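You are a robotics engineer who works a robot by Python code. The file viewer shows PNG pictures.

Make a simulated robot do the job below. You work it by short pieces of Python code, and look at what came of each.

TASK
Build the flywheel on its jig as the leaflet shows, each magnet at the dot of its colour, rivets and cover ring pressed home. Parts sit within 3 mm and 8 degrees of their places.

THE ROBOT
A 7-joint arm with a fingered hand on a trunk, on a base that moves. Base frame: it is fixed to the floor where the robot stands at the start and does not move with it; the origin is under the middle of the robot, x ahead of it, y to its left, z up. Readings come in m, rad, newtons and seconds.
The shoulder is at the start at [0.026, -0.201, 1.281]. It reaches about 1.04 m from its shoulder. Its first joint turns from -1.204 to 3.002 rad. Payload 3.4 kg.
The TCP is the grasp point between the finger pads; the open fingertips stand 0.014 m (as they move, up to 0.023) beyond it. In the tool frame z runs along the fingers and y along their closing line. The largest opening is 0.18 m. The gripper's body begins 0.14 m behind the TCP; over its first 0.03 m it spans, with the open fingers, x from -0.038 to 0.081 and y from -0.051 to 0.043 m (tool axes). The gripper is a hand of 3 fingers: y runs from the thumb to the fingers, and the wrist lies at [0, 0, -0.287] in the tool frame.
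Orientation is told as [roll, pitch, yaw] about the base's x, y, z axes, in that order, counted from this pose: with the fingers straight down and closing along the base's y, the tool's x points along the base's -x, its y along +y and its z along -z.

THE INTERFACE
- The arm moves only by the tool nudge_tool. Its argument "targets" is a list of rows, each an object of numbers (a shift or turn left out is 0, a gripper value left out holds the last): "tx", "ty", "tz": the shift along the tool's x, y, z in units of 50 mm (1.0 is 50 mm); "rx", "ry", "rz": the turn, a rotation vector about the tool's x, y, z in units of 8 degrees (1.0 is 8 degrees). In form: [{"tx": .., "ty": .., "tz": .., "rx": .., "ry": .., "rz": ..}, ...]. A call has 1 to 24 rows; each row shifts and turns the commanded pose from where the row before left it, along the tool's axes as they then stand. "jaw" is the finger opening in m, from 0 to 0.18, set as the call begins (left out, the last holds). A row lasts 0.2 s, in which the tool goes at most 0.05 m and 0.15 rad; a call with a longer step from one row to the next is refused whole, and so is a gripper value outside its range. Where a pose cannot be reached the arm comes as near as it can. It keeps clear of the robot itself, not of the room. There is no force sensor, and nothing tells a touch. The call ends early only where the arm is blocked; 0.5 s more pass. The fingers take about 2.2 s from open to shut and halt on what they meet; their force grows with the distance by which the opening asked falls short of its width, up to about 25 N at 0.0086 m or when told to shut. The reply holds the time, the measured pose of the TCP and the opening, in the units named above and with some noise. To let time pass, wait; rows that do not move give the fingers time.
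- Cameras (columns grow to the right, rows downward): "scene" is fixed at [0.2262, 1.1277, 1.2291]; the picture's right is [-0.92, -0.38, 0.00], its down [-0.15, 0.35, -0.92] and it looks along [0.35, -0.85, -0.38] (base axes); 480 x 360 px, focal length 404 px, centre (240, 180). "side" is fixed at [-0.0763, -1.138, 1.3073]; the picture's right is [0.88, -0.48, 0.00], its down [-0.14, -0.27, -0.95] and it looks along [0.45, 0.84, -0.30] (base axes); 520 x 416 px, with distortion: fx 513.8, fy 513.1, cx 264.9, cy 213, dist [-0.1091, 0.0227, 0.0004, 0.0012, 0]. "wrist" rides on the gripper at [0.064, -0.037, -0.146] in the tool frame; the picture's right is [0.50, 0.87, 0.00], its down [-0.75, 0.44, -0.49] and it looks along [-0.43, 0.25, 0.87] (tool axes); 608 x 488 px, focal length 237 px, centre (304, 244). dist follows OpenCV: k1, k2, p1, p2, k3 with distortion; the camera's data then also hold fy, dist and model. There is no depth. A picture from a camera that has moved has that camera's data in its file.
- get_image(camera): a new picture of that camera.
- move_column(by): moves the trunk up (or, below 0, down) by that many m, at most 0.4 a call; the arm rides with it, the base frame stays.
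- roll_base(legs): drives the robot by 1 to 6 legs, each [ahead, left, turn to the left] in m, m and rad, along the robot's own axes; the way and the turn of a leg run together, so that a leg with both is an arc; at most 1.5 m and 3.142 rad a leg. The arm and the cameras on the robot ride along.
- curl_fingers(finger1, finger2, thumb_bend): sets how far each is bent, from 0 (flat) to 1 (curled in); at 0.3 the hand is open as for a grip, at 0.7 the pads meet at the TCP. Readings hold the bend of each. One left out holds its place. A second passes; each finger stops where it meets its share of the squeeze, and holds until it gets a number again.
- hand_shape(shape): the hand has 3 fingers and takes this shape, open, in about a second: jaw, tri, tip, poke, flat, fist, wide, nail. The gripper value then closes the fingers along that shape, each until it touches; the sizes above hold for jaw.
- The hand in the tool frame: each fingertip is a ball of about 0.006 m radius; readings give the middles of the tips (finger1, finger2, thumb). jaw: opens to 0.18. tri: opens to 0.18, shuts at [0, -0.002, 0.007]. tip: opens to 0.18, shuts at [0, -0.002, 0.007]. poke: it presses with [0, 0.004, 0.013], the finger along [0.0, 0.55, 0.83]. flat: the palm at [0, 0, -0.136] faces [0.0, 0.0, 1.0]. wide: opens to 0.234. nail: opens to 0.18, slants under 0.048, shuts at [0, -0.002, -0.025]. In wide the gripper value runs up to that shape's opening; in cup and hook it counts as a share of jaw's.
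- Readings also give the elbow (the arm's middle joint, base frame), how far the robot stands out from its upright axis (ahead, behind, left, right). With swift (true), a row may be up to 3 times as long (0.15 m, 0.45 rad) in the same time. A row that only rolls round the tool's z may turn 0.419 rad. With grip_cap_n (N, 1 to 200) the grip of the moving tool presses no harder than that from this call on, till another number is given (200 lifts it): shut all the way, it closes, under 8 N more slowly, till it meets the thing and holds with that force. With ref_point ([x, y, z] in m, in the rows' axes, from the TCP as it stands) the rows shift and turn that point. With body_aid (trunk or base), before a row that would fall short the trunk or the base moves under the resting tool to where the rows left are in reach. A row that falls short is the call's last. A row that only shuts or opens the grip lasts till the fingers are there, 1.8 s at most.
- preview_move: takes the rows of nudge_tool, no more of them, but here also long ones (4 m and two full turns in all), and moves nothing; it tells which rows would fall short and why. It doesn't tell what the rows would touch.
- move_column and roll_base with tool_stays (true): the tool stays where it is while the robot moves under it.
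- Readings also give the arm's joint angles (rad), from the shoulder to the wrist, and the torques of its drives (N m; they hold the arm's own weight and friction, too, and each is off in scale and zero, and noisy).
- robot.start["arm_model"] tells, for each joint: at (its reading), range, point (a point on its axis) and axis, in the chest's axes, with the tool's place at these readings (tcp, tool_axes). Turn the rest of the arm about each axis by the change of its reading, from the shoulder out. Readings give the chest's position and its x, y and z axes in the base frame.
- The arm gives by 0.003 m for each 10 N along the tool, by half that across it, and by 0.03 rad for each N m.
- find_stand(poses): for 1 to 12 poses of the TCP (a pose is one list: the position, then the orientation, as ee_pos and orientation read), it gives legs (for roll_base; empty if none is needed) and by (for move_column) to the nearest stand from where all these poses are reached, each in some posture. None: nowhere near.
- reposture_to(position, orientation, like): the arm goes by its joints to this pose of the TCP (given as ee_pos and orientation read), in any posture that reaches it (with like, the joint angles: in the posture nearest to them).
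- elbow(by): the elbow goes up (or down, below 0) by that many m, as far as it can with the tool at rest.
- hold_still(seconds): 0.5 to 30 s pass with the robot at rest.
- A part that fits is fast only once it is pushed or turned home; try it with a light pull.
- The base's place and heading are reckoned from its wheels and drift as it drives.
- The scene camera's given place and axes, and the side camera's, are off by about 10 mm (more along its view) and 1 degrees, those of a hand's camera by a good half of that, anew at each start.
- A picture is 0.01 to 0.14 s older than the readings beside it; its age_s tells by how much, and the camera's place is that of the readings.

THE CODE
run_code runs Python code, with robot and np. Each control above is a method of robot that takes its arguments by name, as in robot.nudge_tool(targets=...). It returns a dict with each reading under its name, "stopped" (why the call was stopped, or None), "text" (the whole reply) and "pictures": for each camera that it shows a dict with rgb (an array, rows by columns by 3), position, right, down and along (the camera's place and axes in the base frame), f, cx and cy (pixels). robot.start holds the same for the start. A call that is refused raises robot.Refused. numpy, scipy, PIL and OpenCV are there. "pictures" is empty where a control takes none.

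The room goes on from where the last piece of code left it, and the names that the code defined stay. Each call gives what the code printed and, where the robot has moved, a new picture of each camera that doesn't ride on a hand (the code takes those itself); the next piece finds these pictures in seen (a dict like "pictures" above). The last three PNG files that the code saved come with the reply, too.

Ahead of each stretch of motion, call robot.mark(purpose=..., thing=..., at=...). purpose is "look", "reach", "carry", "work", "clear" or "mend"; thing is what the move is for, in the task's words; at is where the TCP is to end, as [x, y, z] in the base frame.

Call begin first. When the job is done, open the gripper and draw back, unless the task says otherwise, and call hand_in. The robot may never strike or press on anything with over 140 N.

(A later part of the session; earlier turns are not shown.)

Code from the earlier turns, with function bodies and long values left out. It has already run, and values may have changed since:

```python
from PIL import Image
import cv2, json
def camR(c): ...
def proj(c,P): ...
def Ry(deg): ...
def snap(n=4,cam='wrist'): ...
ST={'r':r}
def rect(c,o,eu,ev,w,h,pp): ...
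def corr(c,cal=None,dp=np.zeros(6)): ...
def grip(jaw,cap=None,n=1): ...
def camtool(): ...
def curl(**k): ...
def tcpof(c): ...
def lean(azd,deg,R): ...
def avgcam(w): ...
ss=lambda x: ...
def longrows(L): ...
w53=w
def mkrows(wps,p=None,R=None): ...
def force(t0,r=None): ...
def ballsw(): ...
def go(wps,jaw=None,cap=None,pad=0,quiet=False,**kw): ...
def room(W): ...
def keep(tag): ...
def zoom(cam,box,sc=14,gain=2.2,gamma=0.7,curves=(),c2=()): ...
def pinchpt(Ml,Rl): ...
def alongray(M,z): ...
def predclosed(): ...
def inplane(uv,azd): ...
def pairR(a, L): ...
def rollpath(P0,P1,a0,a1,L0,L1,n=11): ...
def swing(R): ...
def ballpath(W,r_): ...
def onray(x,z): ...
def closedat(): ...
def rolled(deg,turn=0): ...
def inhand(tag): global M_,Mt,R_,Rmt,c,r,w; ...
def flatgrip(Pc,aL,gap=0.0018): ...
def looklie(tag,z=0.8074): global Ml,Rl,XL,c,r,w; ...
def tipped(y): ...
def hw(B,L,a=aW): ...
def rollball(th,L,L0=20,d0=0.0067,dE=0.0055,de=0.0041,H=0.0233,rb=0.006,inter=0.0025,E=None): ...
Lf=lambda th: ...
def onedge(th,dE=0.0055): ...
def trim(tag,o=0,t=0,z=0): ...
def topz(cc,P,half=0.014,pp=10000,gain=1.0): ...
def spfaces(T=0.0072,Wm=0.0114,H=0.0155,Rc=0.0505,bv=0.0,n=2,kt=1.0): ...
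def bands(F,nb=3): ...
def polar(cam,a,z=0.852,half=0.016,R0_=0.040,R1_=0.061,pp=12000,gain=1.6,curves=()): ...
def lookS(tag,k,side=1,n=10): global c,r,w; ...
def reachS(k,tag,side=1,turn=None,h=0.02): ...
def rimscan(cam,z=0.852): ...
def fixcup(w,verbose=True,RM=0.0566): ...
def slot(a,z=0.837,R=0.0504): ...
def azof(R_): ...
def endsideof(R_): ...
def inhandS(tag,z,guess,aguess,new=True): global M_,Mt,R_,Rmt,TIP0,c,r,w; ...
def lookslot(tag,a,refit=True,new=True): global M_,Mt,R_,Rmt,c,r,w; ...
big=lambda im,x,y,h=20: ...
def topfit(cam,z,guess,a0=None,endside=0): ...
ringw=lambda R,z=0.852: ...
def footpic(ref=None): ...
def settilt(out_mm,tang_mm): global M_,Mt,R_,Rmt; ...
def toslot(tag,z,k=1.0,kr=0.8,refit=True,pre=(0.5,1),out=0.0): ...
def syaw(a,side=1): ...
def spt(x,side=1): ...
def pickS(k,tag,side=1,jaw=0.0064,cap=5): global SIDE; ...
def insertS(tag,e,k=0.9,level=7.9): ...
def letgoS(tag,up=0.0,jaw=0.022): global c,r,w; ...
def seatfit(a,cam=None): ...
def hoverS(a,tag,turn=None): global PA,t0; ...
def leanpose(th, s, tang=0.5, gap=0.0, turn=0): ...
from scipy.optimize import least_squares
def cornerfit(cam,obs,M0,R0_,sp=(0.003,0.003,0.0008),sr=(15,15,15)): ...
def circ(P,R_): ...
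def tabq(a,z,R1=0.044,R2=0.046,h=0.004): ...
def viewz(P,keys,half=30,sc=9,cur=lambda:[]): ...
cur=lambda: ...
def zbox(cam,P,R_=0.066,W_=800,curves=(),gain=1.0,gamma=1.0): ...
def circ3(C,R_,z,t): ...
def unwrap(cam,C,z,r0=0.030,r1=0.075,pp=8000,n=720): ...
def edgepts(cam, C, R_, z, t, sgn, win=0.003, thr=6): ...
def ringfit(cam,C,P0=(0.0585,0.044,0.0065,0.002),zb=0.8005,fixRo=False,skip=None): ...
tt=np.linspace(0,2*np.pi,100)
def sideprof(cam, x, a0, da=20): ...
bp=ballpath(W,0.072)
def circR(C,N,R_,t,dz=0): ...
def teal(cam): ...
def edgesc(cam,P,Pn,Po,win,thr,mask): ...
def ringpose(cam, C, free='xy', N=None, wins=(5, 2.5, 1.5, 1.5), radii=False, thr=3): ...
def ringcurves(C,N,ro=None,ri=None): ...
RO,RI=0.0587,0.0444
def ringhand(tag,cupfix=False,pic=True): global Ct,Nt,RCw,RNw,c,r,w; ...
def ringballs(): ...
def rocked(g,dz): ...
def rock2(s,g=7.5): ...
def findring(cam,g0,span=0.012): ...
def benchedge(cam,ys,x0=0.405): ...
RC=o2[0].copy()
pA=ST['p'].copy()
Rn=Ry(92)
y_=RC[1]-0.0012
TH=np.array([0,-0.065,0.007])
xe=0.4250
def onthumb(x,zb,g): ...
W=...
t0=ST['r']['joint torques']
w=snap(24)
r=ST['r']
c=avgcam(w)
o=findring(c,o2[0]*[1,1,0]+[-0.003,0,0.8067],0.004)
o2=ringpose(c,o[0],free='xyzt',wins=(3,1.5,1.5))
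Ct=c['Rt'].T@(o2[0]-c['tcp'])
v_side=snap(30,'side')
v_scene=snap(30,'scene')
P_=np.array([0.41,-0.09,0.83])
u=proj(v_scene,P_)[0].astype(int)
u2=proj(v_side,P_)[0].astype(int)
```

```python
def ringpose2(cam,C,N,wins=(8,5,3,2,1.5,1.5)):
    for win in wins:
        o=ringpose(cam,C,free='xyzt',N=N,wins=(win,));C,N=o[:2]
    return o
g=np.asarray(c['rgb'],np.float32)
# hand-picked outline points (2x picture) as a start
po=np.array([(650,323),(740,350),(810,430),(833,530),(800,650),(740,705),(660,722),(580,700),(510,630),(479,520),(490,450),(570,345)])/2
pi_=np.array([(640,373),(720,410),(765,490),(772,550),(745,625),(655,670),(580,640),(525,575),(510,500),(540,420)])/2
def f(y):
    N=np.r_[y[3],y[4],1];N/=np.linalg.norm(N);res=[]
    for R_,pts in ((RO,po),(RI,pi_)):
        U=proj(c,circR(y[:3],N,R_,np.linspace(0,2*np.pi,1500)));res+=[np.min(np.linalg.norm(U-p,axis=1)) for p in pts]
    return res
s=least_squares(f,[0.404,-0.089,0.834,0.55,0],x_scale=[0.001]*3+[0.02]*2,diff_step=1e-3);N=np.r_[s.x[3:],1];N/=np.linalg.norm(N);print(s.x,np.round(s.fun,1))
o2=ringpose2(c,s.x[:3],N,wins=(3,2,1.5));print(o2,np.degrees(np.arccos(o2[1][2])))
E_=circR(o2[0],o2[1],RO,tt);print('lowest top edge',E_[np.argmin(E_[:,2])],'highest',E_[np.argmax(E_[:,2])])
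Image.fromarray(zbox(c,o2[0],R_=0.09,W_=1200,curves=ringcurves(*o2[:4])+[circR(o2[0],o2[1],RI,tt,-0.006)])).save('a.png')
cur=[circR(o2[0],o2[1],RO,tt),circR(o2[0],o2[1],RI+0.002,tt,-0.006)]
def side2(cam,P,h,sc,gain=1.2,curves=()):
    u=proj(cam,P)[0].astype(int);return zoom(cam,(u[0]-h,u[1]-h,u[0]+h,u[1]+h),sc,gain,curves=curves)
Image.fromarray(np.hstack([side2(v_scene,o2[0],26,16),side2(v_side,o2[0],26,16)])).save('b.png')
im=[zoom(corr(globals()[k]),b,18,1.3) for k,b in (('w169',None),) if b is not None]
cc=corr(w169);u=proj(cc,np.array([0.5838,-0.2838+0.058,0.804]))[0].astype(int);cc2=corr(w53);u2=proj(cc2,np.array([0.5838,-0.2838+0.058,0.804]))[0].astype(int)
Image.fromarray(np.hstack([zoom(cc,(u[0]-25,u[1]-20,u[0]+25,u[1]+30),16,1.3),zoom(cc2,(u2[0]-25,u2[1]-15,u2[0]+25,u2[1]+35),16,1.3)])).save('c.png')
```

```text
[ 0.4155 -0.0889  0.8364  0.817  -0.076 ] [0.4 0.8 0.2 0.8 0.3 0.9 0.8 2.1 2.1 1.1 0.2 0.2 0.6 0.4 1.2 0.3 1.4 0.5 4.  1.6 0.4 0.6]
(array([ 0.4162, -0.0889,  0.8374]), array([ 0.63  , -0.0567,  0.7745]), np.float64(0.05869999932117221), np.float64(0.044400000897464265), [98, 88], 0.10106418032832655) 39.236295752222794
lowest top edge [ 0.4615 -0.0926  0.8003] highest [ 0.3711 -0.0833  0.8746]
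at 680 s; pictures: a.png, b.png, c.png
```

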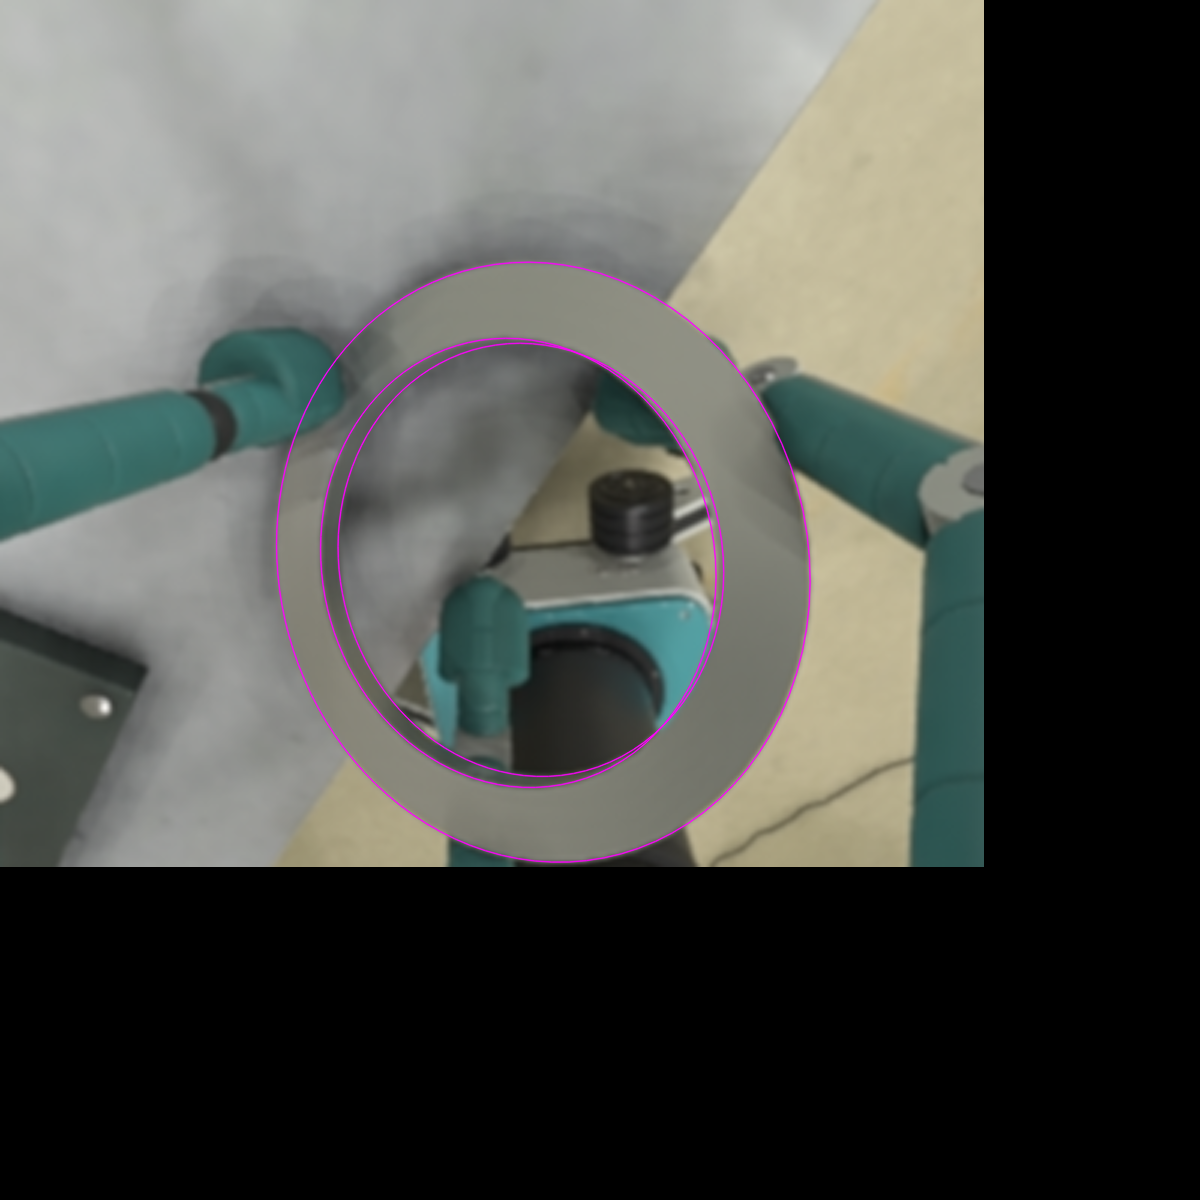

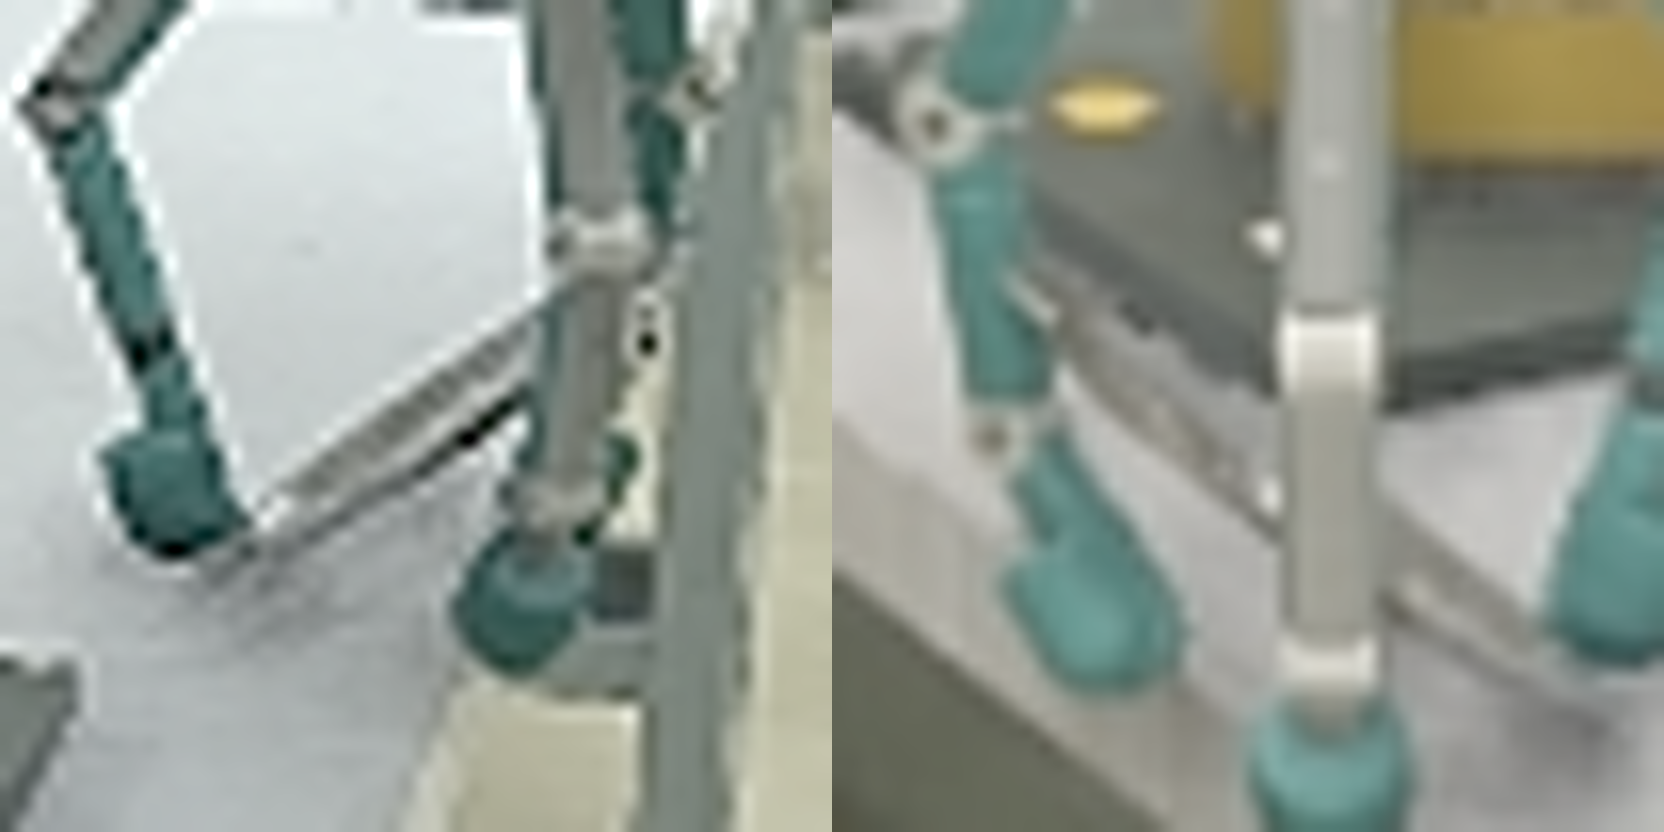

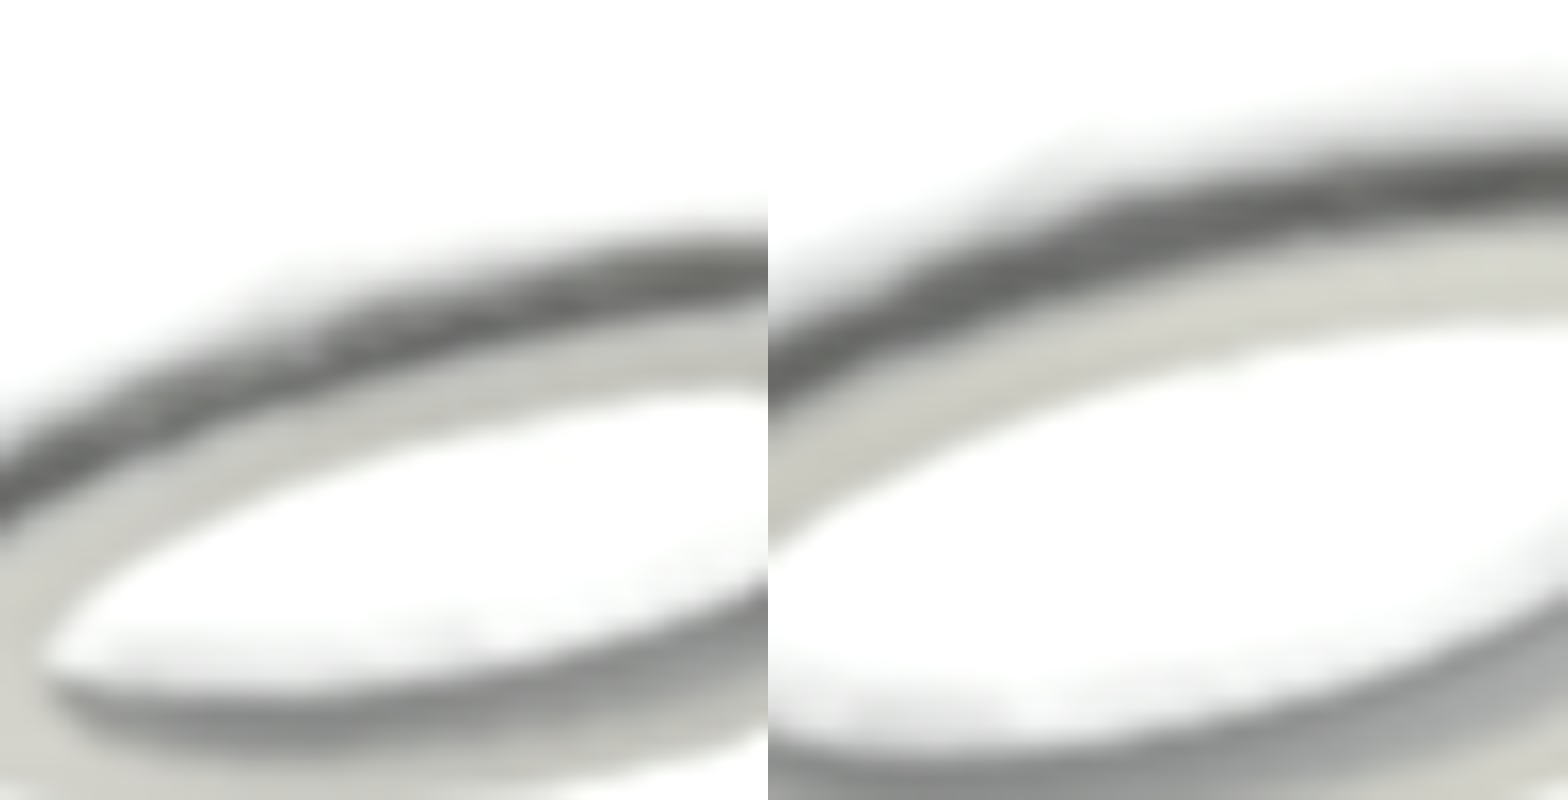

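```python
Ct=c['Rt'].T@(o2[0]-c['tcp']);Nt=c['Rt'].T@o2[1];print(Ct,Nt)
FD=[np.array([np.cos(np.radians(a_)),np.sin(np.radians(a_)),0]) for a_ in (30,150,270)]
def edgeat(Ct,Nt):
    e1=np.cross([0,1,0],Nt);e1/=np.linalg.norm(e1);e2=np.cross(Nt,e1);t=np.linspace(0,2*np.pi,3000);P=Ct+RO*(np.cos(t)[:,None]*e1+np.sin(t)[:,None]*e2);out=[]
    for d in FD:
        lat=P@np.cross([0,0,1],d);k=np.argmin(np.abs(lat)+(P@d<0));out.append((round(P[k]@d*1000,1),round((0.007-P[k,2])*1000,1)))
    return out
print('ring edge in the finger planes (r, height over ball)',edgeat(Ct,Nt))
def fplane(cam,k,pp=4000):
    cc=corr(cam);Rt=camR(cc)@camR(camtool()).T;tc=tcpof(cc);d=Rt@FD[k];up=-Rt[:,2]
    im=np.ascontiguousarray(rect(cc,tc+d*0.02+up*0.083,d,-up,0.09,0.105,pp))
    for r_ in range(20,111,10): cv2.line(im,(int((r_-20)*pp/1000),0),(int((r_-20)*pp/1000),im.shape[0]),(255,255,0) if r_==60 else (200,200,200),1)
    for h in range(-10,91,10): cv2.line(im,(0,int((90-h)*pp/1000)),(im.shape[1],int((90-h)*pp/1000)),(255,255,0) if h==0 else (200,200,200),1)
    return im
Image.fromarray(np.vstack([np.hstack([fplane(globals()[k],f_) for k in ('w286','w288','w294','w290','w298')]) for f_ in (0,2)])).save('a.png')
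for k in (286,288,294,290,298): rr_=globals()['r%d'%k];print(k,(np.linalg.norm(np.array(rr_['fingertips'])[:,:2],axis=1)*1000).round(1),rr_['bend'])
```

```text
[-0.0024  0.0055 -0.0265] [ 0.0802 -0.6429 -0.7619]
ring edge in the finger planes (r, height over ball) [(np.float64(57.4), np.float64(47.6)), (np.float64(57.9), np.float64(58.3)), (np.float64(39.2), np.float64(-4.5))]
286 [71.  71.6 70.3] [0.41, 0.41, 0.41]
288 [63.3 62.8 59.7] [0.45, 0.45, 0.47]
294 [55.4 58.3 54.6] [0.48, 0.47, 0.49]
290 [35.4 73.6 45.7] [0.57, 0.41, 0.52]
298 [36.6 36.9 38.9] [0.57, 0.57, 0.54]
at 680 s; pictures: a.png
```

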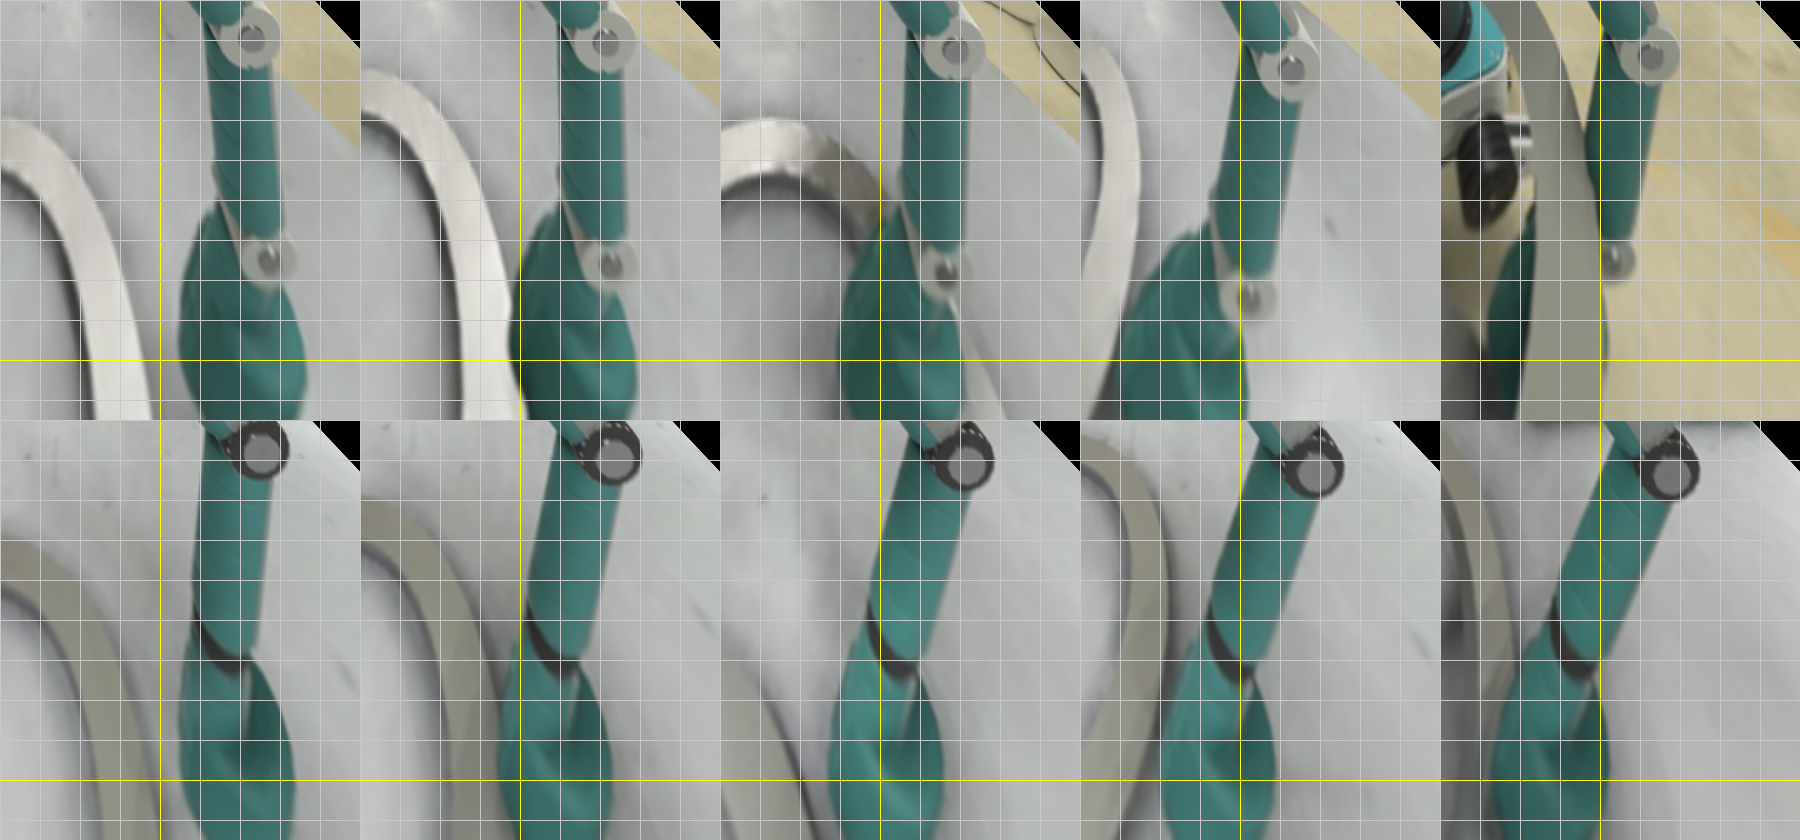

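```python
THb=np.array([0,-0.0392,0.0065]);th0=ST['p']+ST['R']@THb;print(th0)
def swp(yaw,g,zb,xy):
    Rq=lean(yaw-90,g,Ry(yaw));return (np.r_[xy,zb]-Rq@THb,Rq)
xy=np.array([0.4632,-0.0900])
W=[swp(92,1.2,0.8040,xy),swp(92,2.5,0.8048,xy)]
ys=92+np.cumsum([2.5,5.5]+[8.4]*19+[7.4,5.0]);print(ys[-1])
W+=[swp(y,2.5,0.8048,xy) for y in ys]
rows,poses=mkrows(W);print(len(rows),room(W))
print(robot.preview_move(targets=longrows(poses[1:]))['text'][:300])
bp=np.array([[p+R_@(d*0.0375+[0,0,0.0065]) for d in FD] for p,R_ in poses]);print((bp[::4]*1000).round(0).reshape(-1,9))
```

```text
[ 0.4643 -0.0903  0.8031]
272.00000000000006
44 leaf 0.294 low 0.951
Traceback (most recent call last):
  File "code467", line 9, in <module>
    print(robot.preview_move(targets=longrows(poses[1:]))['text'][:300])
          ~~~~~~~~~~~~~~~~~~^^^^^^^^^^^^^^^^^^^^^^^^^^^^^
Refused: the rows must be a list of 1 to 24 entries
at 680 s; pictures: none, as the robot has not moved
```

```python
ys=92+np.cumsum([3,6]+[8.15]*20+[5.5,2.5]);print(ys[-1],len(ys))
W1=[swp(92,1.2,0.8040,xy),swp(92,2.5,0.8048,xy)];W2=[swp(y,2.5,0.8048,xy) for y in ys]
print(robot.preview_move(targets=longrows(W2))['text'][:300])
robot.mark(purpose='mend',thing='cover ring',at=list(W2[-1][0]))
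curl(finger1=0.56,finger2=0.56,thumb_bend=0.54)
go(W1)
def ringlook(tag,wins=(8,5,3,2,1.5,1.5),pic=True,cupfix=False):
    global w,r,c,Ct,Nt,RCw,RNw
    w=snap(16);r=ST['r'];c=fixcup(w,False) if cupfix else avgcam(w);keep(tag)
    o=ringpose2(c,c['tcp']+c['Rt']@Ct,c['Rt']@Nt/np.linalg.norm(Nt),wins);RCw,RNw=o[:2];Ct=c['Rt'].T@(RCw-c['tcp']);Nt=c['Rt'].T@RNw
    E_=circR(RCw,RNw,RO,tt);T=np.array(r['fingertips'])
    print('ring',RCw.round(4),'tilt %.1f to az %.0f'%(np.degrees(np.arccos(RNw[2])),np.degrees(np.arctan2(RNw[1],RNw[0]))),'low',E_[np.argmin(E_[:,2])].round(4),'fit',o[4],round(o[5],2))
    print('in hand',(Ct*1000).round(1),Nt.round(3),'edge (r,h)',[tuple(map(float,e)) for e in edgeat(Ct,Nt)],'tips r',(np.linalg.norm(T[:,:2],axis=1)*1000).round(1),r['bend'])
    print('balls',(ballsw()*1000).round(1).tolist(),'F',force(t0))
    if pic: Image.fromarray(zbox(c,RCw,R_=0.09,W_=1100,curves=ringcurves(RCw,RNw))).save('a.png')
ringlook(299)
```

```text
272.00000000000006 24
every row is in reach
fingertips at the last pose, as now bent (base frame): [[0.521, -0.056, 0.808], [0.524, -0.117, 0.808], [0.463, -0.089, 0.805]]
t 681.3 pos [ 0.4252 -0.0896  0.8135] err mm [0.2 2.1 4.5] rot err deg [ 0.01 -0.25  0.19] w 0.0543 q [ 1.2   2.32 -2.12  2.25 -1.96  0.76  0.68] stopped None
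tips [[0.0313, 0.0215, 0.006], [-0.0285, 0.0224, 0.0061], [0.0001, -0.0392, 0.0084]] [0.56, 0.57, 0.56]
t 682.3 pos [ 0.4262 -0.0907  0.8165] err mm [1.9 0.7 3.5] rot err deg [-0.03 -0.9  -0.33] w 0.0567 q [ 1.18  2.29 -2.09  2.23 -1.89  0.79  0.65] stopped None
ring [ 0.4203 -0.0887  0.8397] tilt 41.5 to az -3 low [ 0.4641 -0.0924  0.8008] fit [96, 96] 0.1
in hand [ -2.1   5.9 -23.5] [ 0.057 -0.638 -0.768] edge (r,h) [(57.5, 45.7), (58.6, 53.6), (39.2, -7.1)] tips r [38.7 38.8 41.1] [0.56, 0.56, 0.56]
balls [[402.7, -122.0, 811.5], [401.2, -60.3, 810.4], [466.3, -89.2, 805.3]] F [ 1.8 -1.5  8.8]
at 682 s; pictures: scene, side, a.png
```

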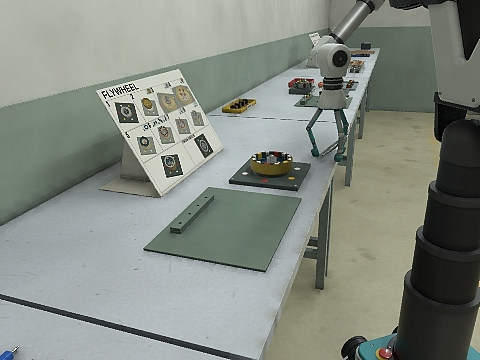

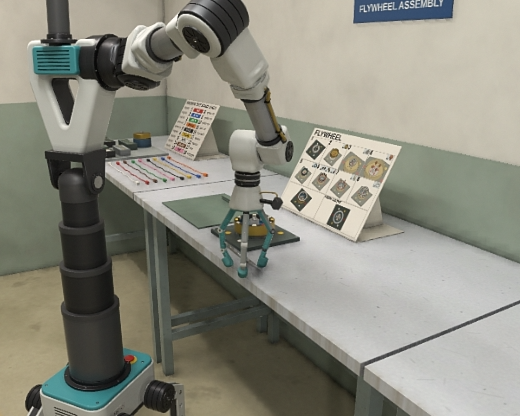

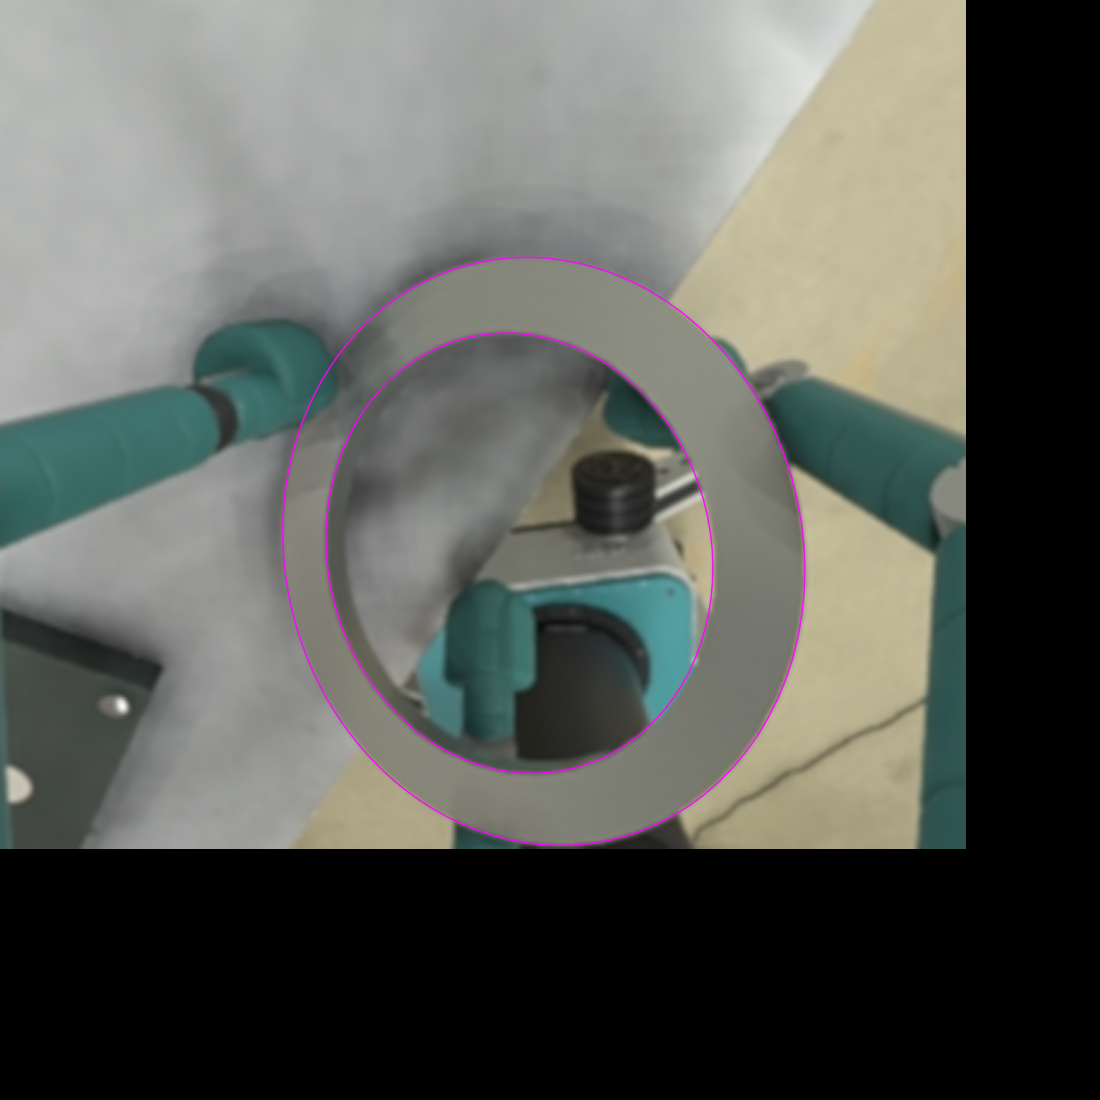

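```python
W2=[swp(y,1.8+0.7*max(0,1-i/3),0.8070-0.0012*max(0,1-i/2),xy) for i,y in enumerate(ys)]
print(len(mkrows(W2)[0]))
go(W2)
ringlook(300)
print(benchedge(c,np.arange(-0.21,0.05,0.03)))
```

```text
24
t 688.6 pos [ 0.4997 -0.0879  0.8141] err mm [-2.5  0.7 -0.6] rot err deg [-0.12  0.08  0.22] w 0.0559 q [ 0.73  2.1  -1.76  2.12 -1.76  0.53 -2.4 ] stopped None
ring [ 0.5058 -0.0922  0.8374] tilt 40.0 to az 167 low [ 0.4618 -0.0831  0.7996] fit [96, 97] 0.1
in hand [ -4.9   5.8 -23.2] [ 0.167 -0.598 -0.784] edge (r,h) [(56.6, 35.9), (58.7, 58.1), (40.3, -5.9)] tips r [38.1 36.3 41.5] [0.56, 0.57, 0.54]
balls [[522.2, -56.3, 809.1], [522.4, -116.7, 809.6], [459.2, -89.2, 806.0]] F [-2.4  3.1 -8. ]
[(np.float64(-0.21), np.float64(0.4156), 8.3), (np.float64(-0.18), np.float64(0.4072), 7.4), (np.float64(-0.15), np.float64(0.4272), 8.5), (np.float64(-0.12), np.float64(0.4062), 3.7), (np.float64(-0.09), np.float64(0.405), 6.0), (np.float64(-0.06), np.float64(0.404), 5.6), (np.float64(-0.03), np.float64(0.4026), 5.2)]
at 689 s; pictures: scene, side, a.png
```

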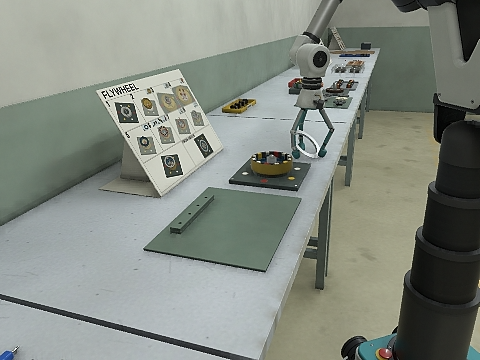

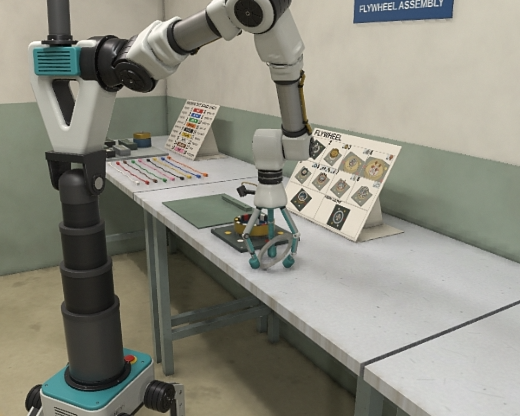

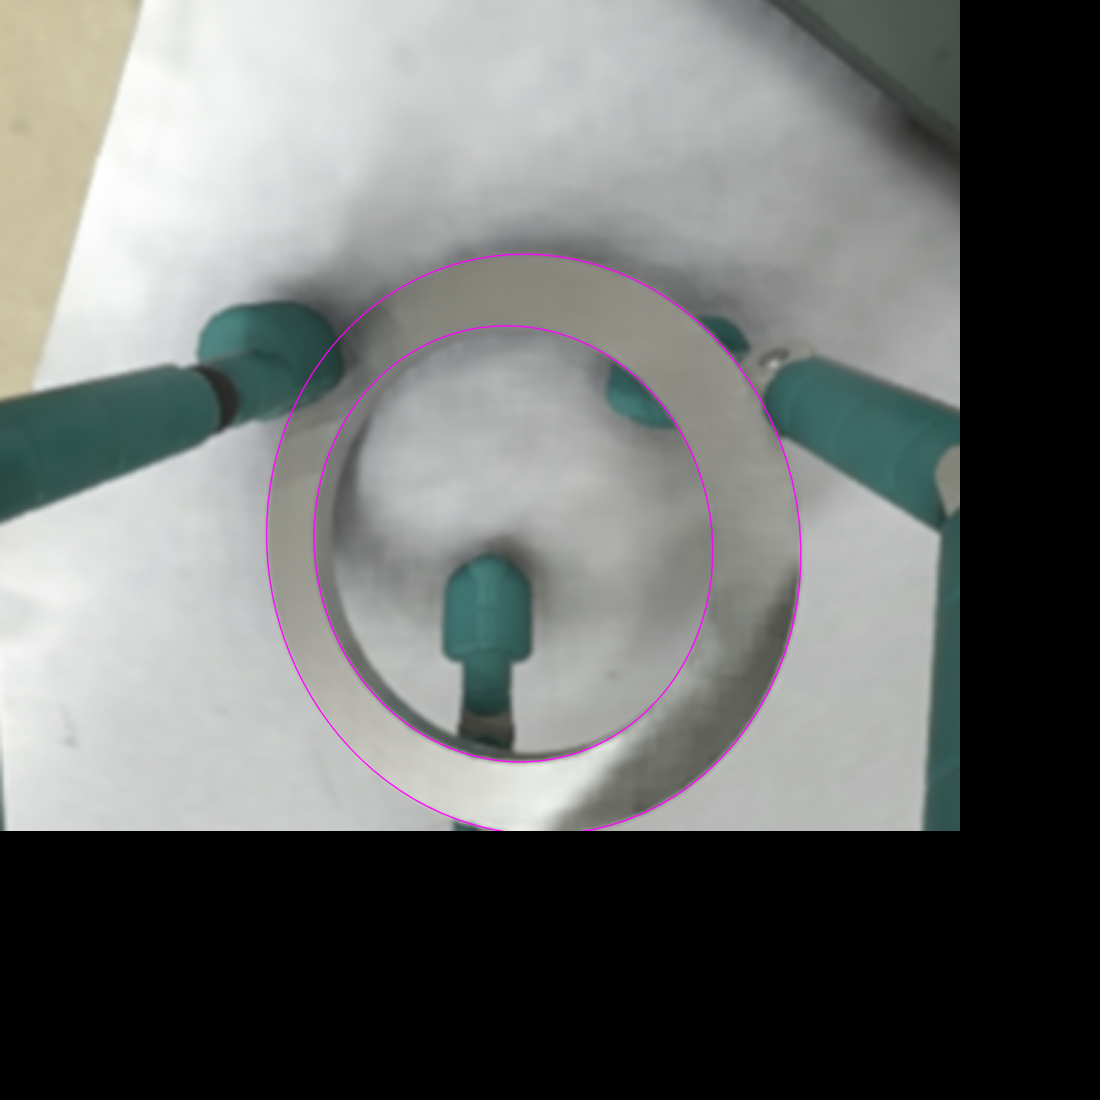

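```python
t0=ST['r']['joint torques']
curl(finger1=0.485,finger2=0.485,thumb_bend=0.468)
Ct=np.array([0,0.0,-0.004]);Nt=np.array([0,-0.25,-0.968])
w=snap(8);Image.fromarray(np.asarray(w['rgb']).astype(np.uint8)).resize((1216,976),Image.BICUBIC).save('b.png')
ringlook(301,wins=(12,8,5,3,2,1.5,1.5))
```

```text
t 690.0 pos [ 0.5009 -0.0881  0.8158] err mm [-1.3  0.5  1.1] rot err deg [-0.12  0.08  0.22] w 0.0832 q [ 0.73  2.1  -1.76  2.12 -1.75  0.53 -2.4 ] stopped None
tips [[0.0461, 0.0331, 0.0044], [-0.0394, 0.026, 0.0057], [0.0002, -0.0541, 0.0072]] [0.48, 0.52, 0.49]
ring [ 0.5042 -0.0892  0.8238] tilt 22.9 to az 163 low [ 0.4527 -0.0727  0.8009] fit [96, 120] 0.2
in hand [-1.6  3.5 -8.5] [ 0.126 -0.341 -0.932] edge (r,h) [(58.9, 17.9), (59.4, 31.8), (51.6, -4.9)] tips r [56.8 47.2 54.1] [0.48, 0.52, 0.49]
balls [[532.5, -40.5, 811.6], [528.5, -126.2, 810.3], [447.1, -89.5, 806.4]] F [-0.3 -0.2 -2.3]
at 690 s; pictures: scene, side, b.png, a.png
```

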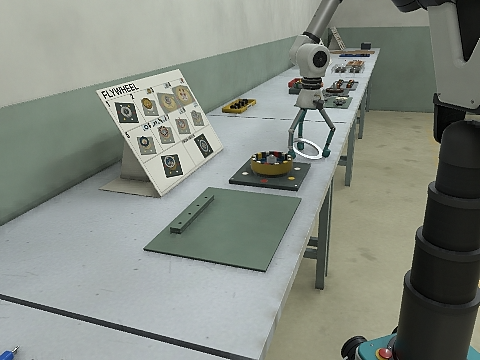

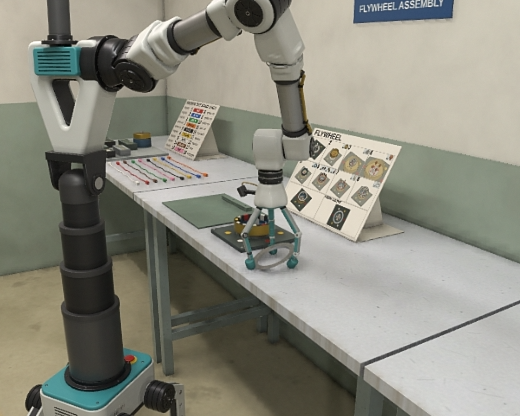

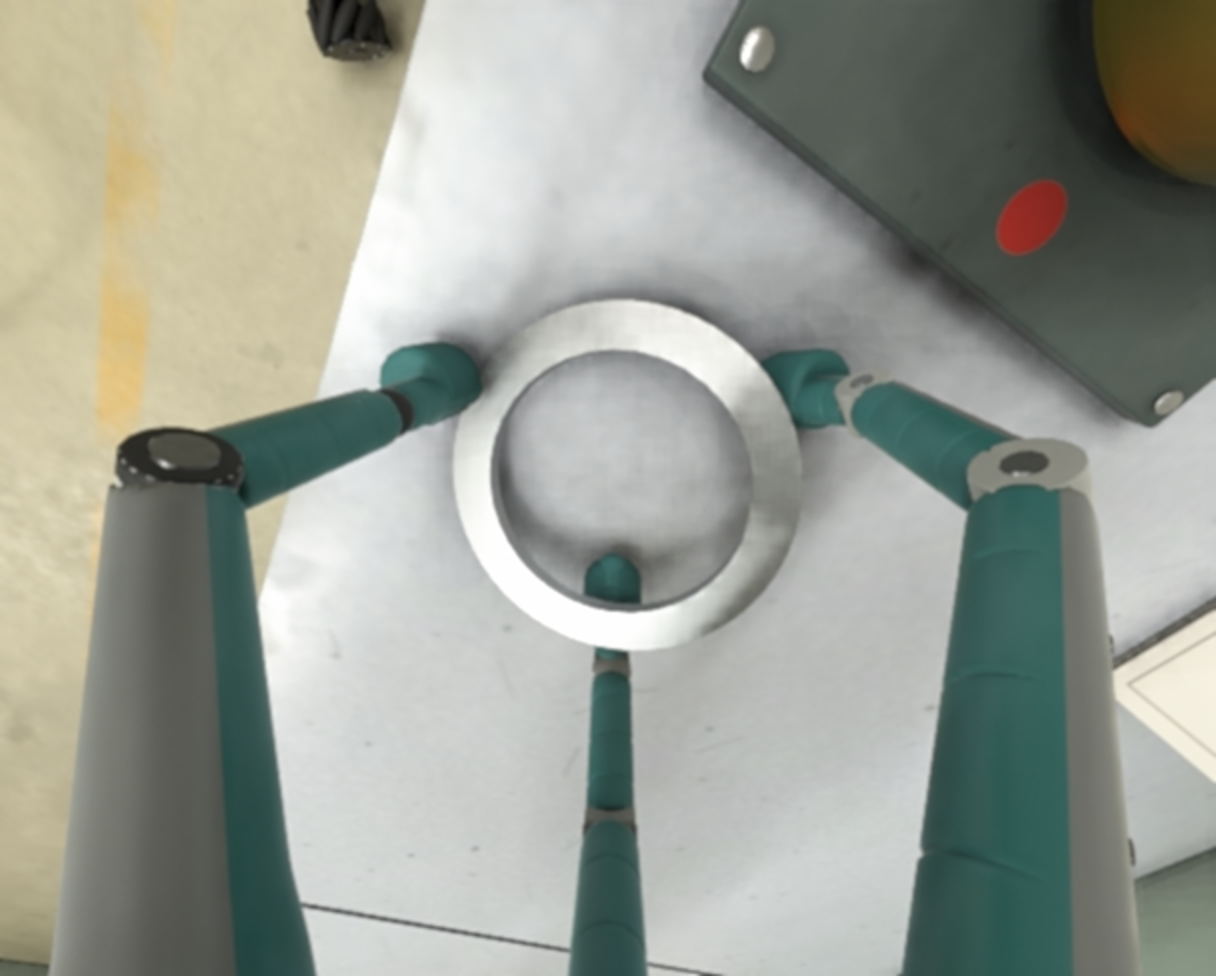

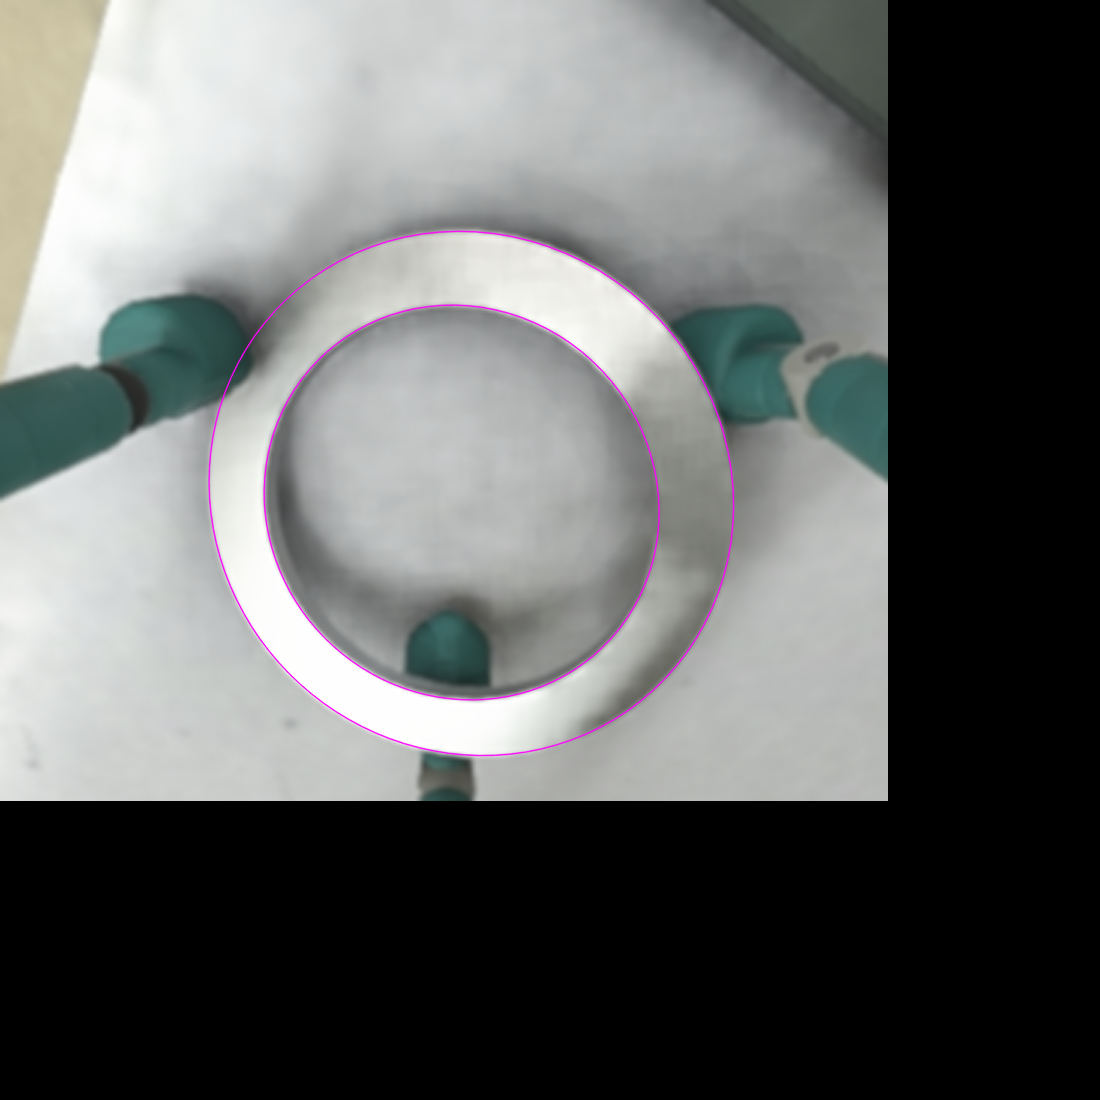

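```python
ST['r']=robot.hold_still(seconds=0.8);print(ST['r']['fingertips'],ST['r']['bend'])
ringlook(302,wins=(12,8,5,3,2,1.5,1.5))
```

```text
[[0.0455, 0.0325, 0.005], [-0.0447, 0.0291, 0.0059], [-0.0003, -0.0623, 0.0074]] [0.48, 0.49, 0.46]
ring [ 0.4996 -0.0881  0.8186] tilt 14.6 to az 172 low [ 0.4436 -0.0788  0.8038] fit [96, 120] 0.2
in hand [-0.4 -1.3 -3.6] [ 0.041 -0.218 -0.975] edge (r,h) [(57.5, 15.3), (57.7, 19.4), (58.6, -2.2)] tips r [55.9 53.3 62.3] [0.48, 0.49, 0.46]
balls [[532.0, -41.0, 810.9], [531.9, -131.2, 810.1], [439.0, -90.2, 805.7]] F [ 0.3 -0.1 -3.7]
at 691 s; pictures: scene, side, a.png
```

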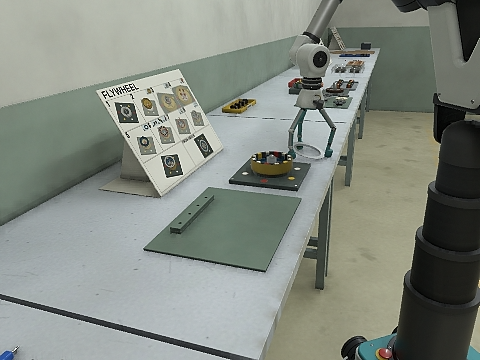

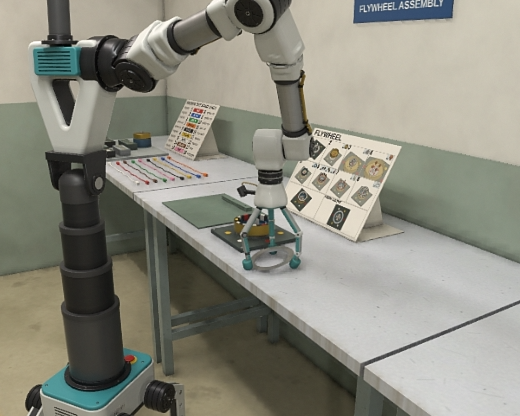

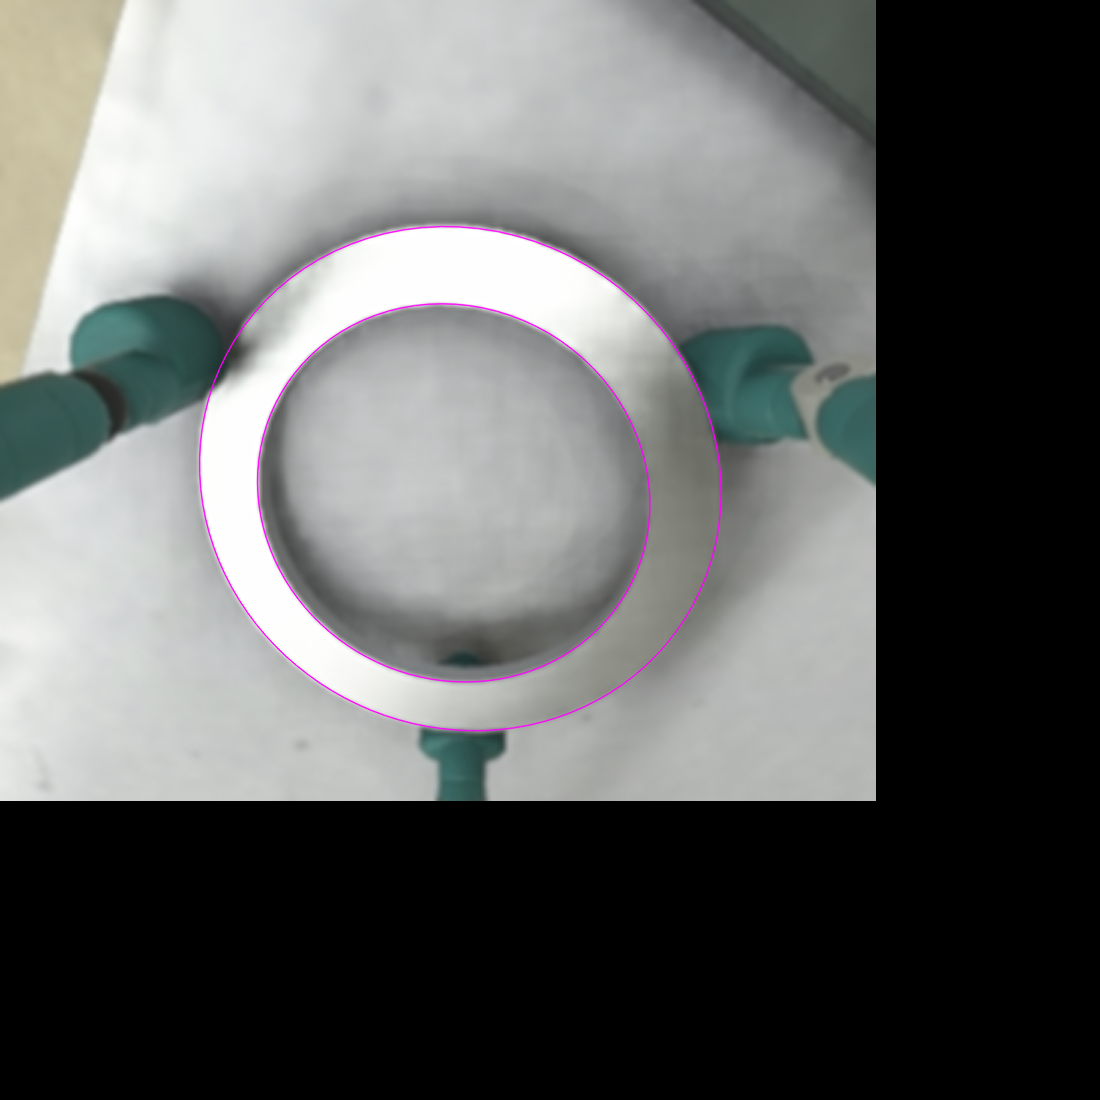

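```python
pA=ST['p'].copy();tgt=pA+np.array([-0.0525,-0.002,0.0004])
go([(pA+(tgt-pA)*ss(s),None) for s in np.linspace(0,1,8)[1:]],pad=1)
ringlook(303)
print(benchedge(c,np.arange(-0.21,0.05,0.03)))
```

```text
t 693.0 pos [ 0.4489 -0.0905  0.815 ] err mm [-0.8  0.1 -0.1] rot err deg [-0.11 -0.15  0.17] w 0.0879 q [ 0.76  2.15 -1.86  2.23 -1.95  0.5  -2.25] stopped None
ring [ 0.4496 -0.0887  0.819 ] tilt 16.4 to az -173 low [ 0.3936 -0.0942  0.8024] fit [98, 120] 0.19
in hand [ 1.3  0.3 -4. ] [-0.025 -0.249 -0.968] edge (r,h) [(59.3, 19.8), (57.4, 17.0), (56.5, -3.7)] tips r [55.  56.4 60.1] [0.48, 0.48, 0.47]
balls [[480.5, -44.4, 811.7], [482.7, -135.7, 809.6], [389.7, -92.1, 806.3]] F [ 1.9 -0.7 -1.6]
[(np.float64(-0.21), np.float64(0.4092), 3.5), (np.float64(-0.18), np.float64(0.408), 3.0), (np.float64(-0.15), np.float64(0.4066), 3.4), (np.float64(-0.12), np.float64(0.401), 5.7), (np.float64(-0.09), np.float64(0.3972), 6.3), (np.float64(-0.06), np.float64(0.401), 4.7), (np.float64(-0.03), np.float64(0.4022), 2.9), (np.float64(0.0), np.float64(0.401), 5.4)]
at 693 s; pictures: scene, side, a.png
```

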